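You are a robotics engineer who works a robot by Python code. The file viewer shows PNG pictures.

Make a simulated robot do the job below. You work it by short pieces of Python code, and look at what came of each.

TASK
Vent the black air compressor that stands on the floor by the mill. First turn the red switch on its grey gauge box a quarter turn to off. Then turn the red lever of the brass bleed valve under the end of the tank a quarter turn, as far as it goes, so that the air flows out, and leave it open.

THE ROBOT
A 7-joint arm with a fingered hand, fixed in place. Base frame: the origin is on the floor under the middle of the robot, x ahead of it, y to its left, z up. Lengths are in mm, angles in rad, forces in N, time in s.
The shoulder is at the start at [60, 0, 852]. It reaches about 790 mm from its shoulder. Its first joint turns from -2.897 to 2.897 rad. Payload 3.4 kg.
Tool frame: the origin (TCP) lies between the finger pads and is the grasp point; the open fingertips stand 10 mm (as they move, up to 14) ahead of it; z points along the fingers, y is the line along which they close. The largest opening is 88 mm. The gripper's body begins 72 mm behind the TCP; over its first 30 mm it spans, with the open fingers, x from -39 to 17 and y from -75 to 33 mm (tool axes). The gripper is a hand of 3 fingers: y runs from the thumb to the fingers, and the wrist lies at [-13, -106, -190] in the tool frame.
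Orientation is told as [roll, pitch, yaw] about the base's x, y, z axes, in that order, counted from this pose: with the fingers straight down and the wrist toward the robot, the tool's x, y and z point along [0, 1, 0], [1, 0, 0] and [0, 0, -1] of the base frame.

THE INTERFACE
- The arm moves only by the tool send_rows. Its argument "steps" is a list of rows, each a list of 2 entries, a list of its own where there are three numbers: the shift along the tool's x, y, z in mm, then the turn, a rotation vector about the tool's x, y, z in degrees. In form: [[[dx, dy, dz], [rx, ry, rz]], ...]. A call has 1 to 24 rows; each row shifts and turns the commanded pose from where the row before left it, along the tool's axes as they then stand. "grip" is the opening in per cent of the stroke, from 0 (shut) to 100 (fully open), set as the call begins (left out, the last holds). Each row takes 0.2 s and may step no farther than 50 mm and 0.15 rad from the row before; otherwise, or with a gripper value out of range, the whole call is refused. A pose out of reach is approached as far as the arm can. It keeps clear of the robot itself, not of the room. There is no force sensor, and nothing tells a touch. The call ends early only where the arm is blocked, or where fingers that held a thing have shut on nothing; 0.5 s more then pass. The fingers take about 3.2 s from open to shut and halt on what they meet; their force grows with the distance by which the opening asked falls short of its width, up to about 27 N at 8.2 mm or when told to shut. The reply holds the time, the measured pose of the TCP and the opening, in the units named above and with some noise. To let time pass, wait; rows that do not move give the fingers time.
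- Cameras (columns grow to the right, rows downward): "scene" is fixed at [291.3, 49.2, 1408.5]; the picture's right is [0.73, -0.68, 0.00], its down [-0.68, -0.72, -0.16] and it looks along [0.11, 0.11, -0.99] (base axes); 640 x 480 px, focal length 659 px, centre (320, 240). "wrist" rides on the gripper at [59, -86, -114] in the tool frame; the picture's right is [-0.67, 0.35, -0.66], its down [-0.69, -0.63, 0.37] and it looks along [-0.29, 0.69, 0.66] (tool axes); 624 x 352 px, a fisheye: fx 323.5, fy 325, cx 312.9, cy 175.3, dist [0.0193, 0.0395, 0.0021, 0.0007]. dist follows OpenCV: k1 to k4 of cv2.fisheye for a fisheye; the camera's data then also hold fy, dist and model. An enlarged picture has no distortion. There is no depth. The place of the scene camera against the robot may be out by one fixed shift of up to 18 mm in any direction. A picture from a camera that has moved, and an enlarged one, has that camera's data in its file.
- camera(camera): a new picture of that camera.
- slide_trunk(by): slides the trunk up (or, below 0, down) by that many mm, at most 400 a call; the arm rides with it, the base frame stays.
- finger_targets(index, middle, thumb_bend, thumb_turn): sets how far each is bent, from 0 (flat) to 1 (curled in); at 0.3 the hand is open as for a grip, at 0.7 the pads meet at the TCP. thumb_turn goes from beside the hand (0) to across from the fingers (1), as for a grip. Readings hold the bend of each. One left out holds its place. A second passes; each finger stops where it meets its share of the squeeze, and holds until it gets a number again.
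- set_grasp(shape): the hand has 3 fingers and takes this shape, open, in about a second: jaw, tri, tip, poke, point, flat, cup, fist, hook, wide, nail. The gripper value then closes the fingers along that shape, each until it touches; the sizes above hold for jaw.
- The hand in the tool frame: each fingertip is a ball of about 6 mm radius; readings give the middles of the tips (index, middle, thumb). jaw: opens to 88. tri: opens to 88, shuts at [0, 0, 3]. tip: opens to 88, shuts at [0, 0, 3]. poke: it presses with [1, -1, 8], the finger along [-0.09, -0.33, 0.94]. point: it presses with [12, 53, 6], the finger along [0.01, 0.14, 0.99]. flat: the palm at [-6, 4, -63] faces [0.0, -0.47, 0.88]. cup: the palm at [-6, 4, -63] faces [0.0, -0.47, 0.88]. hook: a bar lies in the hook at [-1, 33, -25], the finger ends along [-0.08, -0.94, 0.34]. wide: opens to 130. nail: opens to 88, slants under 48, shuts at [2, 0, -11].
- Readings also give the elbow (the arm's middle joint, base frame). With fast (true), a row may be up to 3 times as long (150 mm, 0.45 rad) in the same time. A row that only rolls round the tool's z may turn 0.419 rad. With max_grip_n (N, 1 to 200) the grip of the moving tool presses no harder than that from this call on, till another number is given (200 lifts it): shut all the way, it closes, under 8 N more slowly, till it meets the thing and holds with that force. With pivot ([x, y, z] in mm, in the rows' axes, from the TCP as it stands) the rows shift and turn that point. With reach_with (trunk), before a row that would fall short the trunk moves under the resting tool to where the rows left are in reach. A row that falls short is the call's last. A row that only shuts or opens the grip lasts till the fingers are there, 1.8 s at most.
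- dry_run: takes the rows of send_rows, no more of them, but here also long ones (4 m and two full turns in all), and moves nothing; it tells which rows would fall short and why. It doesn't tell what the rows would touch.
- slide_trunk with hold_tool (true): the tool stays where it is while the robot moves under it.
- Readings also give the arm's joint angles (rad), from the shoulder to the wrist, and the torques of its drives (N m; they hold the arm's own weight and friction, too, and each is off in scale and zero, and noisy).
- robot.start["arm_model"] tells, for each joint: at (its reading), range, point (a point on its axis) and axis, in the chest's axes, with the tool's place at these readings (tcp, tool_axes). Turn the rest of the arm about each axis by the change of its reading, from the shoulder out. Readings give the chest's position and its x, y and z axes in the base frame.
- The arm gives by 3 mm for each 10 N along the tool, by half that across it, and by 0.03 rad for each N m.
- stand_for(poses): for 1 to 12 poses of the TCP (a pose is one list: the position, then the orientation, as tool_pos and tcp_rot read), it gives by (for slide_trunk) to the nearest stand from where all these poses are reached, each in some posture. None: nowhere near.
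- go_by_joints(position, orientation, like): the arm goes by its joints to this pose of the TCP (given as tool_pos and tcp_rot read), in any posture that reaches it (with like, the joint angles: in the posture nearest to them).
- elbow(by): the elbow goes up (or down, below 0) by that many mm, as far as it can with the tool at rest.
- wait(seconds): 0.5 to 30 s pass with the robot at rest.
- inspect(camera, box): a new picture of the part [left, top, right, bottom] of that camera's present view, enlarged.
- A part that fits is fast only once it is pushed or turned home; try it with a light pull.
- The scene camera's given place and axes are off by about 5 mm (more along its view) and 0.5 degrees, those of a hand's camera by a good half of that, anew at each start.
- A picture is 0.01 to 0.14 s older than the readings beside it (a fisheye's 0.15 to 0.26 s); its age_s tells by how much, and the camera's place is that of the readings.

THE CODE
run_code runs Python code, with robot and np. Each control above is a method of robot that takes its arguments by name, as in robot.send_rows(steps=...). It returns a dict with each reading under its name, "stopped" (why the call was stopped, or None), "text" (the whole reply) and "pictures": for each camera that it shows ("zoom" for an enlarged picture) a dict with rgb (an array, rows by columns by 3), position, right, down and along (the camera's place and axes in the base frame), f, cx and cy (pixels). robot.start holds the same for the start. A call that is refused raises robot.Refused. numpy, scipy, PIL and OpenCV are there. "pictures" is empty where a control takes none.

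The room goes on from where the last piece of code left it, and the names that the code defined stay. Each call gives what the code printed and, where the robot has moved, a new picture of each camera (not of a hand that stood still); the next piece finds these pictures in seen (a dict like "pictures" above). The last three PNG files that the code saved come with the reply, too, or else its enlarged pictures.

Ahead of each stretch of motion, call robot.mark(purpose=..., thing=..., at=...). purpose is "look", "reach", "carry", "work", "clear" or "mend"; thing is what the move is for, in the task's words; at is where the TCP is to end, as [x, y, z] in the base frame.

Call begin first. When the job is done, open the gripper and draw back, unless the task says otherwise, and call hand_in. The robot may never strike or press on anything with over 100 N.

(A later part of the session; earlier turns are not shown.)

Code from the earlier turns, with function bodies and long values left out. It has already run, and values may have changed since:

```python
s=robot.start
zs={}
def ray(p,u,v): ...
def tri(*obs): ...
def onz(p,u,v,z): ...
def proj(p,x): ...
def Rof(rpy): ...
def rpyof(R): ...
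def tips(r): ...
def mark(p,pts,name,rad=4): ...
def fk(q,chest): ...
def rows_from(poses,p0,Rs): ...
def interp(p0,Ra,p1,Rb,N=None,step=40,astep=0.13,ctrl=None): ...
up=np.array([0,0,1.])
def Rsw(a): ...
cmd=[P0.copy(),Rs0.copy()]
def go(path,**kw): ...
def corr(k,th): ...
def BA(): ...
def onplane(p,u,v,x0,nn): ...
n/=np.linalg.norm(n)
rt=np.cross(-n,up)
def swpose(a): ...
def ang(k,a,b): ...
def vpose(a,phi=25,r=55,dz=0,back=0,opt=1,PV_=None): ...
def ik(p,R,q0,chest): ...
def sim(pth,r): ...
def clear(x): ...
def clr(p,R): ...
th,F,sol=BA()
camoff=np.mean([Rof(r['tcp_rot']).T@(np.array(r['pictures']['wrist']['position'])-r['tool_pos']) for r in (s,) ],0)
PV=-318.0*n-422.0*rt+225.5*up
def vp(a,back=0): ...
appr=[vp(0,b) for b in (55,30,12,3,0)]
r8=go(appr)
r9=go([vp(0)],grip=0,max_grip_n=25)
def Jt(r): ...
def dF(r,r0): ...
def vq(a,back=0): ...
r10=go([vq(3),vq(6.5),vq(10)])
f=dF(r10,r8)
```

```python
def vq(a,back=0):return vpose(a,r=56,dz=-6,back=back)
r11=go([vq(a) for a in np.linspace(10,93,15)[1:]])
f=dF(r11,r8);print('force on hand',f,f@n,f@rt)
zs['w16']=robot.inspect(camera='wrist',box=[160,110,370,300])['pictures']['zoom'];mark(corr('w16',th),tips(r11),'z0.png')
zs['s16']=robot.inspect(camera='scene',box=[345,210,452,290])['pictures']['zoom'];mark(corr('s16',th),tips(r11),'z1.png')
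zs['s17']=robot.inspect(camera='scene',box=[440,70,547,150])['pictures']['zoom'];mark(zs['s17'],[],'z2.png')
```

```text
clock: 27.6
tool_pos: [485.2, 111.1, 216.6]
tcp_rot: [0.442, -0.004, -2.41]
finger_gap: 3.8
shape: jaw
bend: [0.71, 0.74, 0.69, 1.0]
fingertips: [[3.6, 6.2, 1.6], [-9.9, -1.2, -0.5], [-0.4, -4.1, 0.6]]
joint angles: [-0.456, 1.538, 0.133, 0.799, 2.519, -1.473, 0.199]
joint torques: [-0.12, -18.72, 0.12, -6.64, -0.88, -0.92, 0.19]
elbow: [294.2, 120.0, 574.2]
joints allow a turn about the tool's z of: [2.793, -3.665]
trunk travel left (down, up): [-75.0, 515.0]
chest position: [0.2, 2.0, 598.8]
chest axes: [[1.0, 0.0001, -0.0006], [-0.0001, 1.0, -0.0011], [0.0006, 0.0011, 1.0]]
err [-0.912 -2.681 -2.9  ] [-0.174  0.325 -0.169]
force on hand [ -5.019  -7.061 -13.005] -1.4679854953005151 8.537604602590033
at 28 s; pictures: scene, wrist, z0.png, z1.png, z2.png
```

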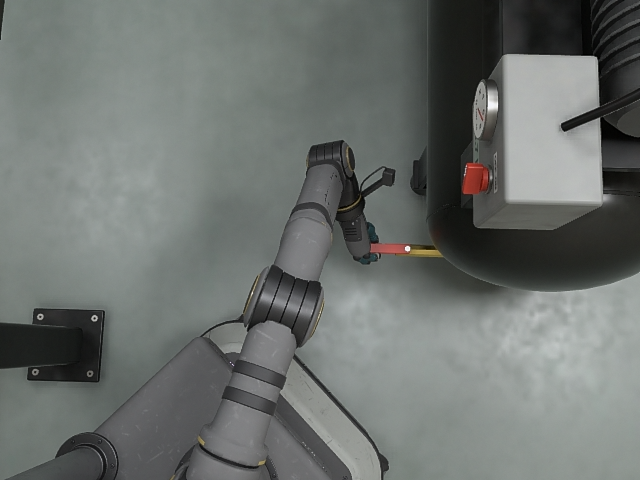

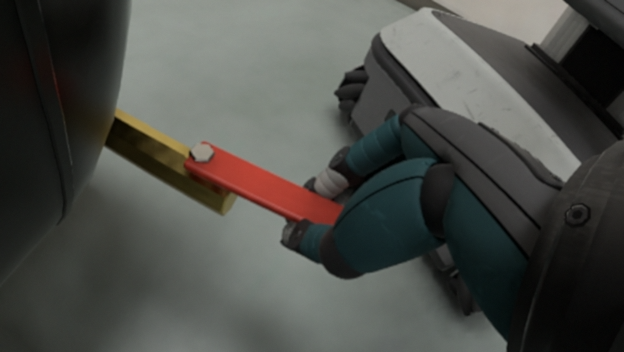

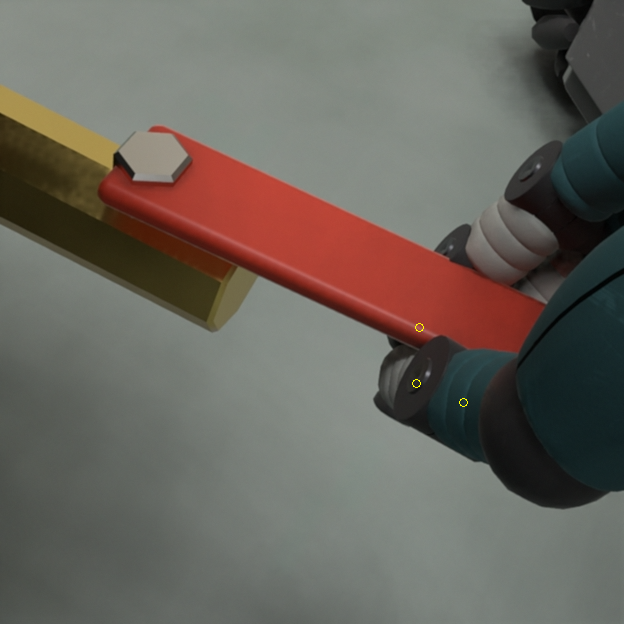

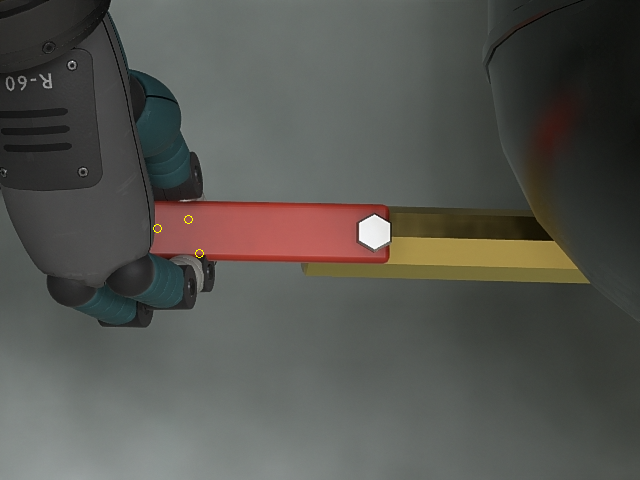

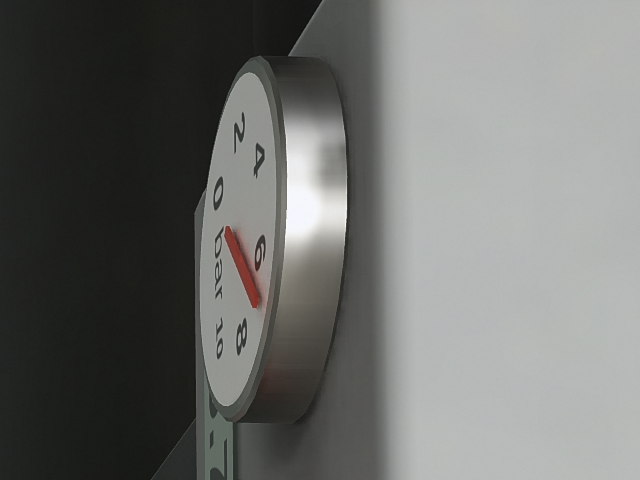

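```python
def levang(k,rmin=10,rmax=42):
    p=corr(k,th);im=p['rgb'].astype(float);m=(im[...,0]>1.5*im[...,1])&(im[...,0]>90)&(im[...,0]>1.5*im[...,2])
    v,u=np.nonzero(m);d=np.outer((u-p['cx'])/p['f'],p['right'])+np.outer((v-p['cy'])/p['f'],p['down'])+p['along']
    X=p['position']+d*((228-p['position'][2])/d[:,2])[:,None]-PV
    a,b=X@rt,X@n;r=np.hypot(a,b);sel=(r<48);t=np.arctan2(b[sel].mean(),a[sel].mean())
    for _ in range(4):
        l=a*np.cos(t)+b*np.sin(t);w=-a*np.sin(t)+b*np.cos(t);sel=(l>rmin)&(l<rmax)&(abs(w)<16)
        t+=np.arctan(np.polyfit(l[sel],w[sel],1)[0])
    return round(np.degrees(t),2)
print('start',levang('s12'),'now',levang('s16'))
r12=go([vq(94.5),vq(96)])
f=dF(r12,r11);print('force change',f,f@n,f@rt)
zs['s18']=robot.inspect(camera='scene',box=[345,210,452,290])['pictures']['zoom'];mark(corr('s18',th),[],'z1.png')
print('after',levang('s18'))
```

```text
start -0.18 now 89.66
clock: 28.3
tool_pos: [486.5, 113.3, 216.7]
tcp_rot: [0.44, -0.001, -2.463]
finger_gap: 3.7
shape: jaw
bend: [0.7, 0.74, 0.71, 1.0]
fingertips: [[3.8, 7.6, 2.9], [-7.7, -0.2, -1.0], [0.6, -3.8, 0.2]]
joint angles: [-0.422, 1.595, 0.209, 0.705, 2.466, -1.532, 0.225]
joint torques: [-1.47, -20.96, 1.52, -7.96, -0.94, 0.62, 0.1]
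elbow: [293.6, 111.3, 563.2]
joints allow a turn about the tool's z of: [2.793, -3.84]
trunk travel left (down, up): [-75.0, 515.0]
chest position: [-0.4, 1.2, 601.2]
chest axes: [[1.0, -0.0002, -0.0004], [0.0002, 1.0, -0.0009], [0.0004, 0.0009, 1.0]]
err [-1.846 -2.378 -2.8  ] [-0.034  0.21  -0.063]
force change [-4.394 -5.044  0.808] -0.4782923675760751 6.671890090272007
after 89.97
at 28 s; pictures: scene, wrist, z1.png
```

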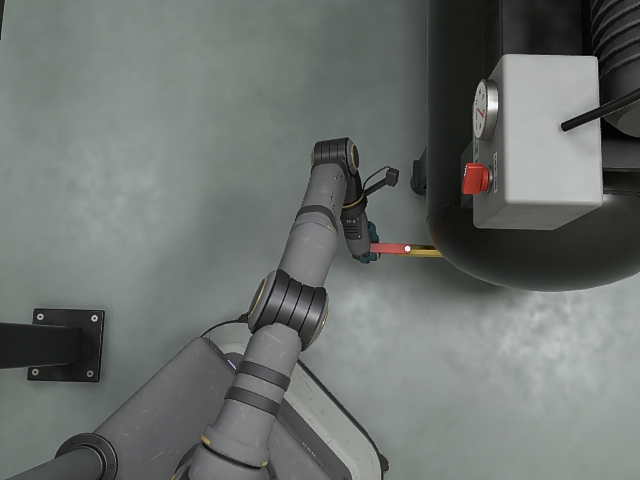

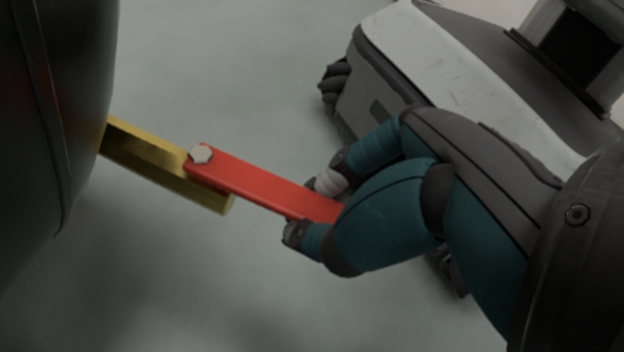

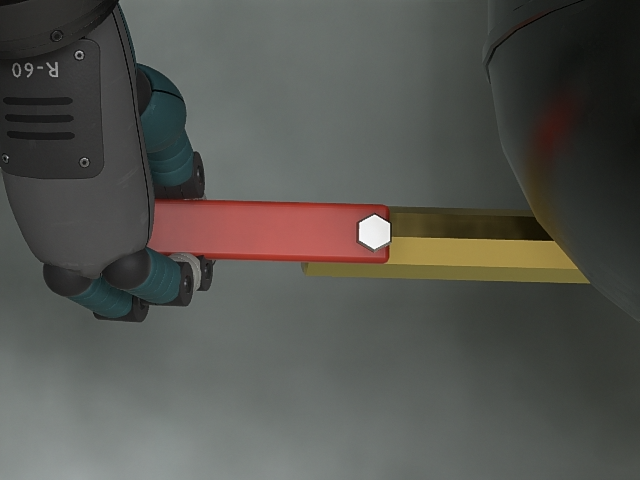

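```python
p_,R_=cmd[0].copy(),cmd[1].copy();zb=-R_[:,2]
out=[(p_,R_),(p_+15*zb,R_),(p_+48*zb+3*n,R_),(p_+85*zb+14*n+10*rt,R_),(p_+115*zb+28*n+24*rt,R_),(p_+128*zb+35*n+32*rt,R_)]
dr=robot.dry_run(steps=rows_from(out,*cmd))['text'];print(dr,[min(clr(*o).values()) for o in out])
if dr.startswith('every'):
    robot.mark(purpose='clear',thing='red lever of the bleed valve',at=out[-1][0].tolist())
    r13=go(out,grip=100)
    zs['s19']=robot.inspect(camera='scene',box=[345,210,452,290])['pictures']['zoom'];mark(zs['s19'],[],'z0.png');print('lever',levang('s19'))
    zs['s20']=robot.inspect(camera='scene',box=[410,135,530,225])['pictures']['zoom'];mark(zs['s20'],[],'z1.png')
    zs['s21']=robot.inspect(camera='scene',box=[440,70,547,150])['pictures']['zoom'];mark(zs['s21'],[],'z2.png')
```

```text
every row is in reach
fingertips at the last pose, as now bent (base frame): [[405.0, 153.0, 336.0], [403.0, 167.0, 334.0], [410.0, 162.0, 336.0]] [33, 39, 57, 89, 121, 136]
clock: 31.9
tool_pos: [407.5, 160.3, 336.2]
tcp_rot: [0.437, 0.002, -2.462]
finger_gap: 85.3
shape: jaw
bend: [0.31, 0.31, 0.3, 0.97]
fingertips: [[4.8, 48.7, 1.6], [-9.0, 48.7, 2.9], [-0.6, -50.1, 1.4]]
joint angles: [-0.445, 1.054, 0.333, 1.374, 2.539, -1.525, 0.468]
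joint torques: [0.28, -12.54, 1.28, -3.88, -0.05, -0.58, 0.01]
elbow: [276.3, 118.3, 702.0]
joints allow a turn about the tool's z of: [2.618, -6.283]
trunk travel left (down, up): [-75.0, 515.0]
chest position: [-0.5, 1.3, 601.2]
chest axes: [[1.0, 0.0, 0.0001], [0.0, 1.0, -0.0011], [-0.0001, 0.0011, 1.0]]
err [0.448 0.23  0.693] [ 0.146  0.038 -0.042]
lever 89.98
at 32 s; pictures: scene, wrist, z0.png, z1.png, z2.png
```

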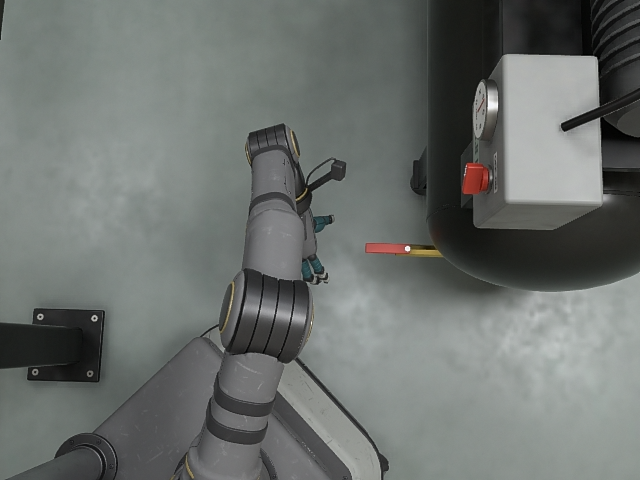

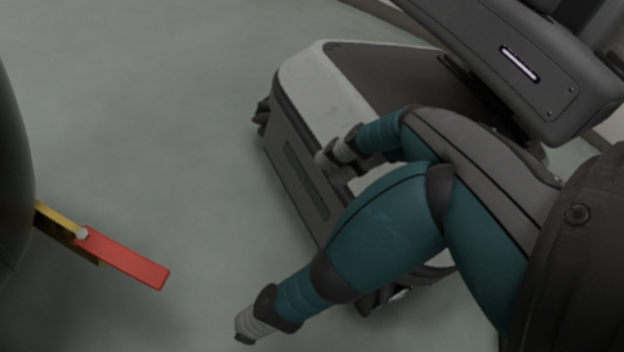

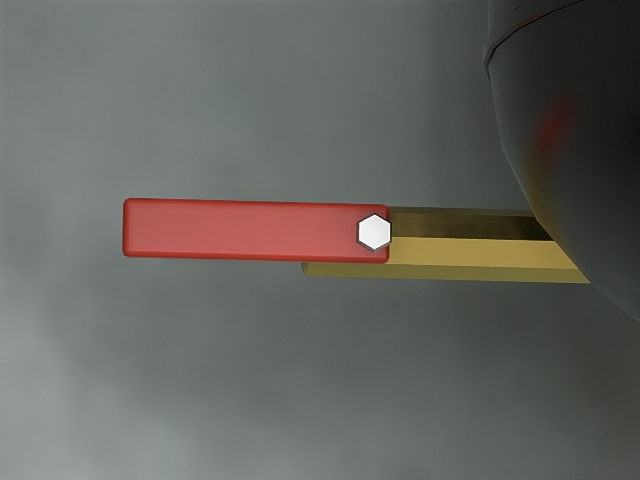

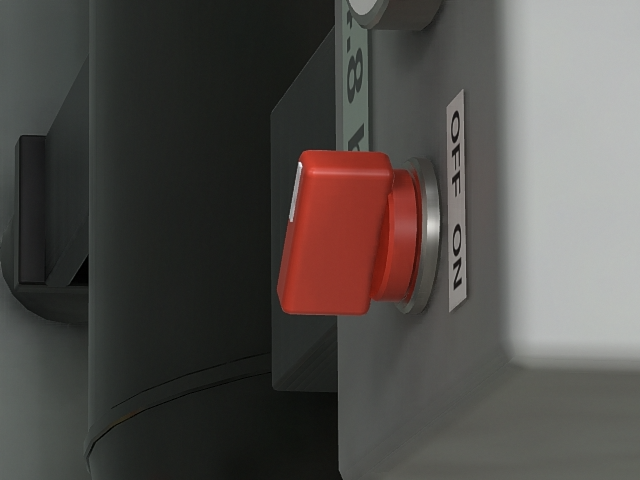

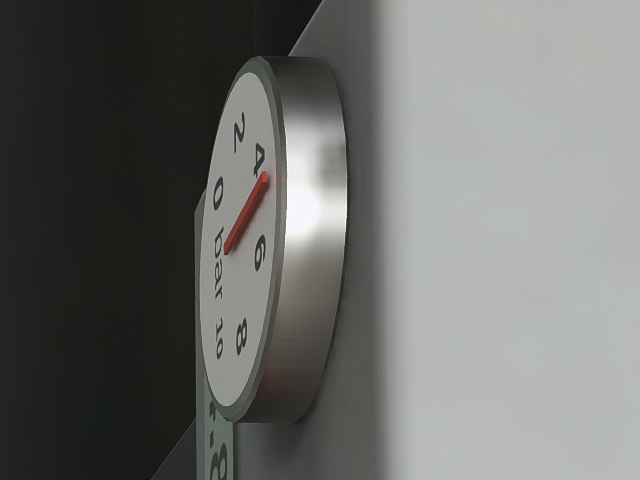

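```python
robot.wait(seconds=30)
zs['s22']=robot.inspect(camera='scene',box=[345,210,452,290])['pictures']['zoom'];print('lever',levang('s22'))
mark(robot.inspect(camera='scene',box=[300,60,620,300])['pictures']['zoom'],[],'z0.png')
mark(robot.inspect(camera='scene',box=[420,120,540,210])['pictures']['zoom'],[],'z1.png')
mark(robot.inspect(camera='scene',box=[440,70,547,150])['pictures']['zoom'],[],'z2.png')
```

```text
lever 89.98
at 62 s; pictures: scene, wrist, z0.png, z1.png, z2.png
```

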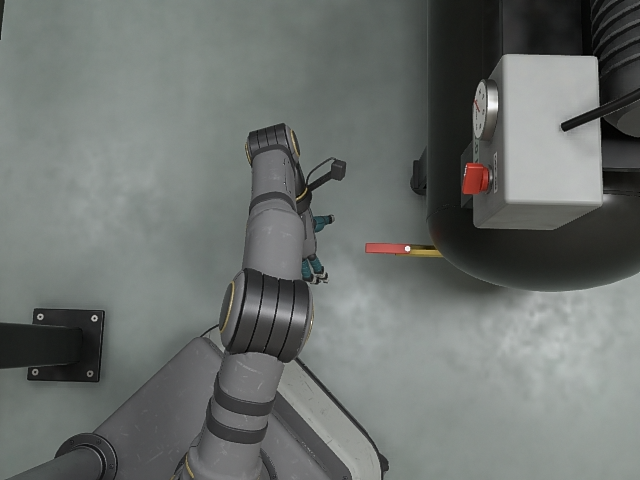

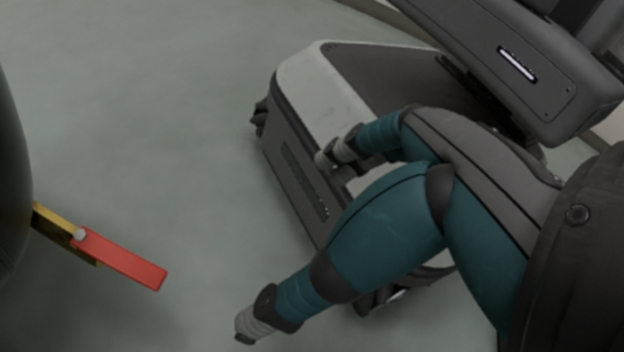

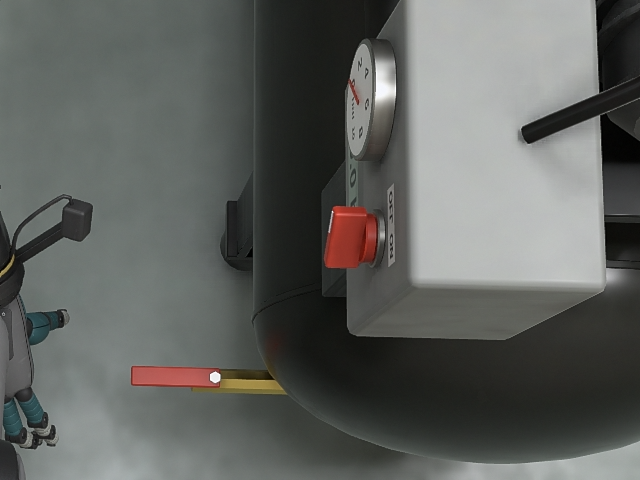

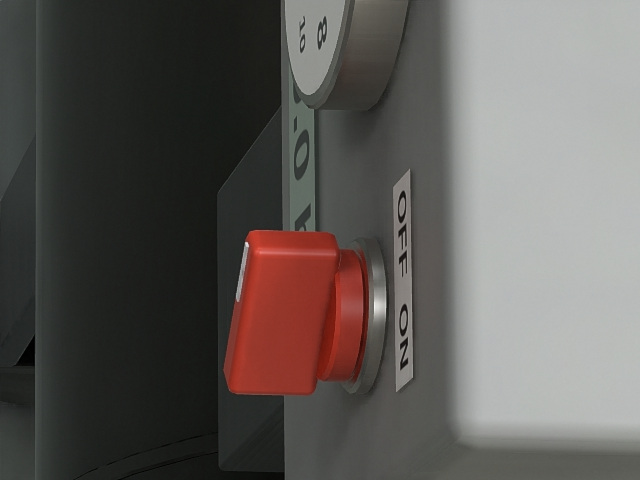

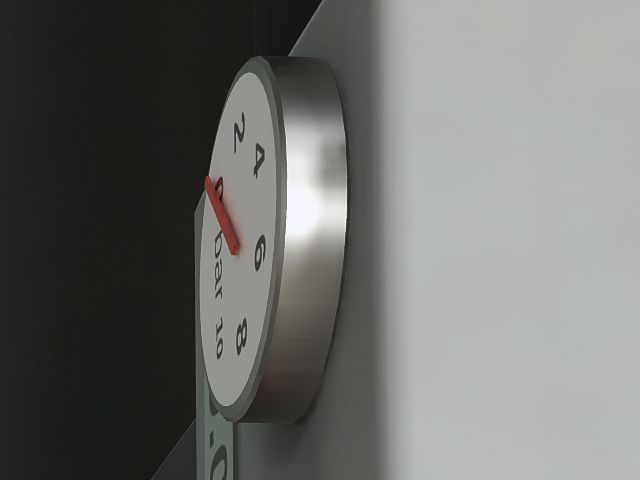

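Request:
hand_in()

```text
Handed in.
```

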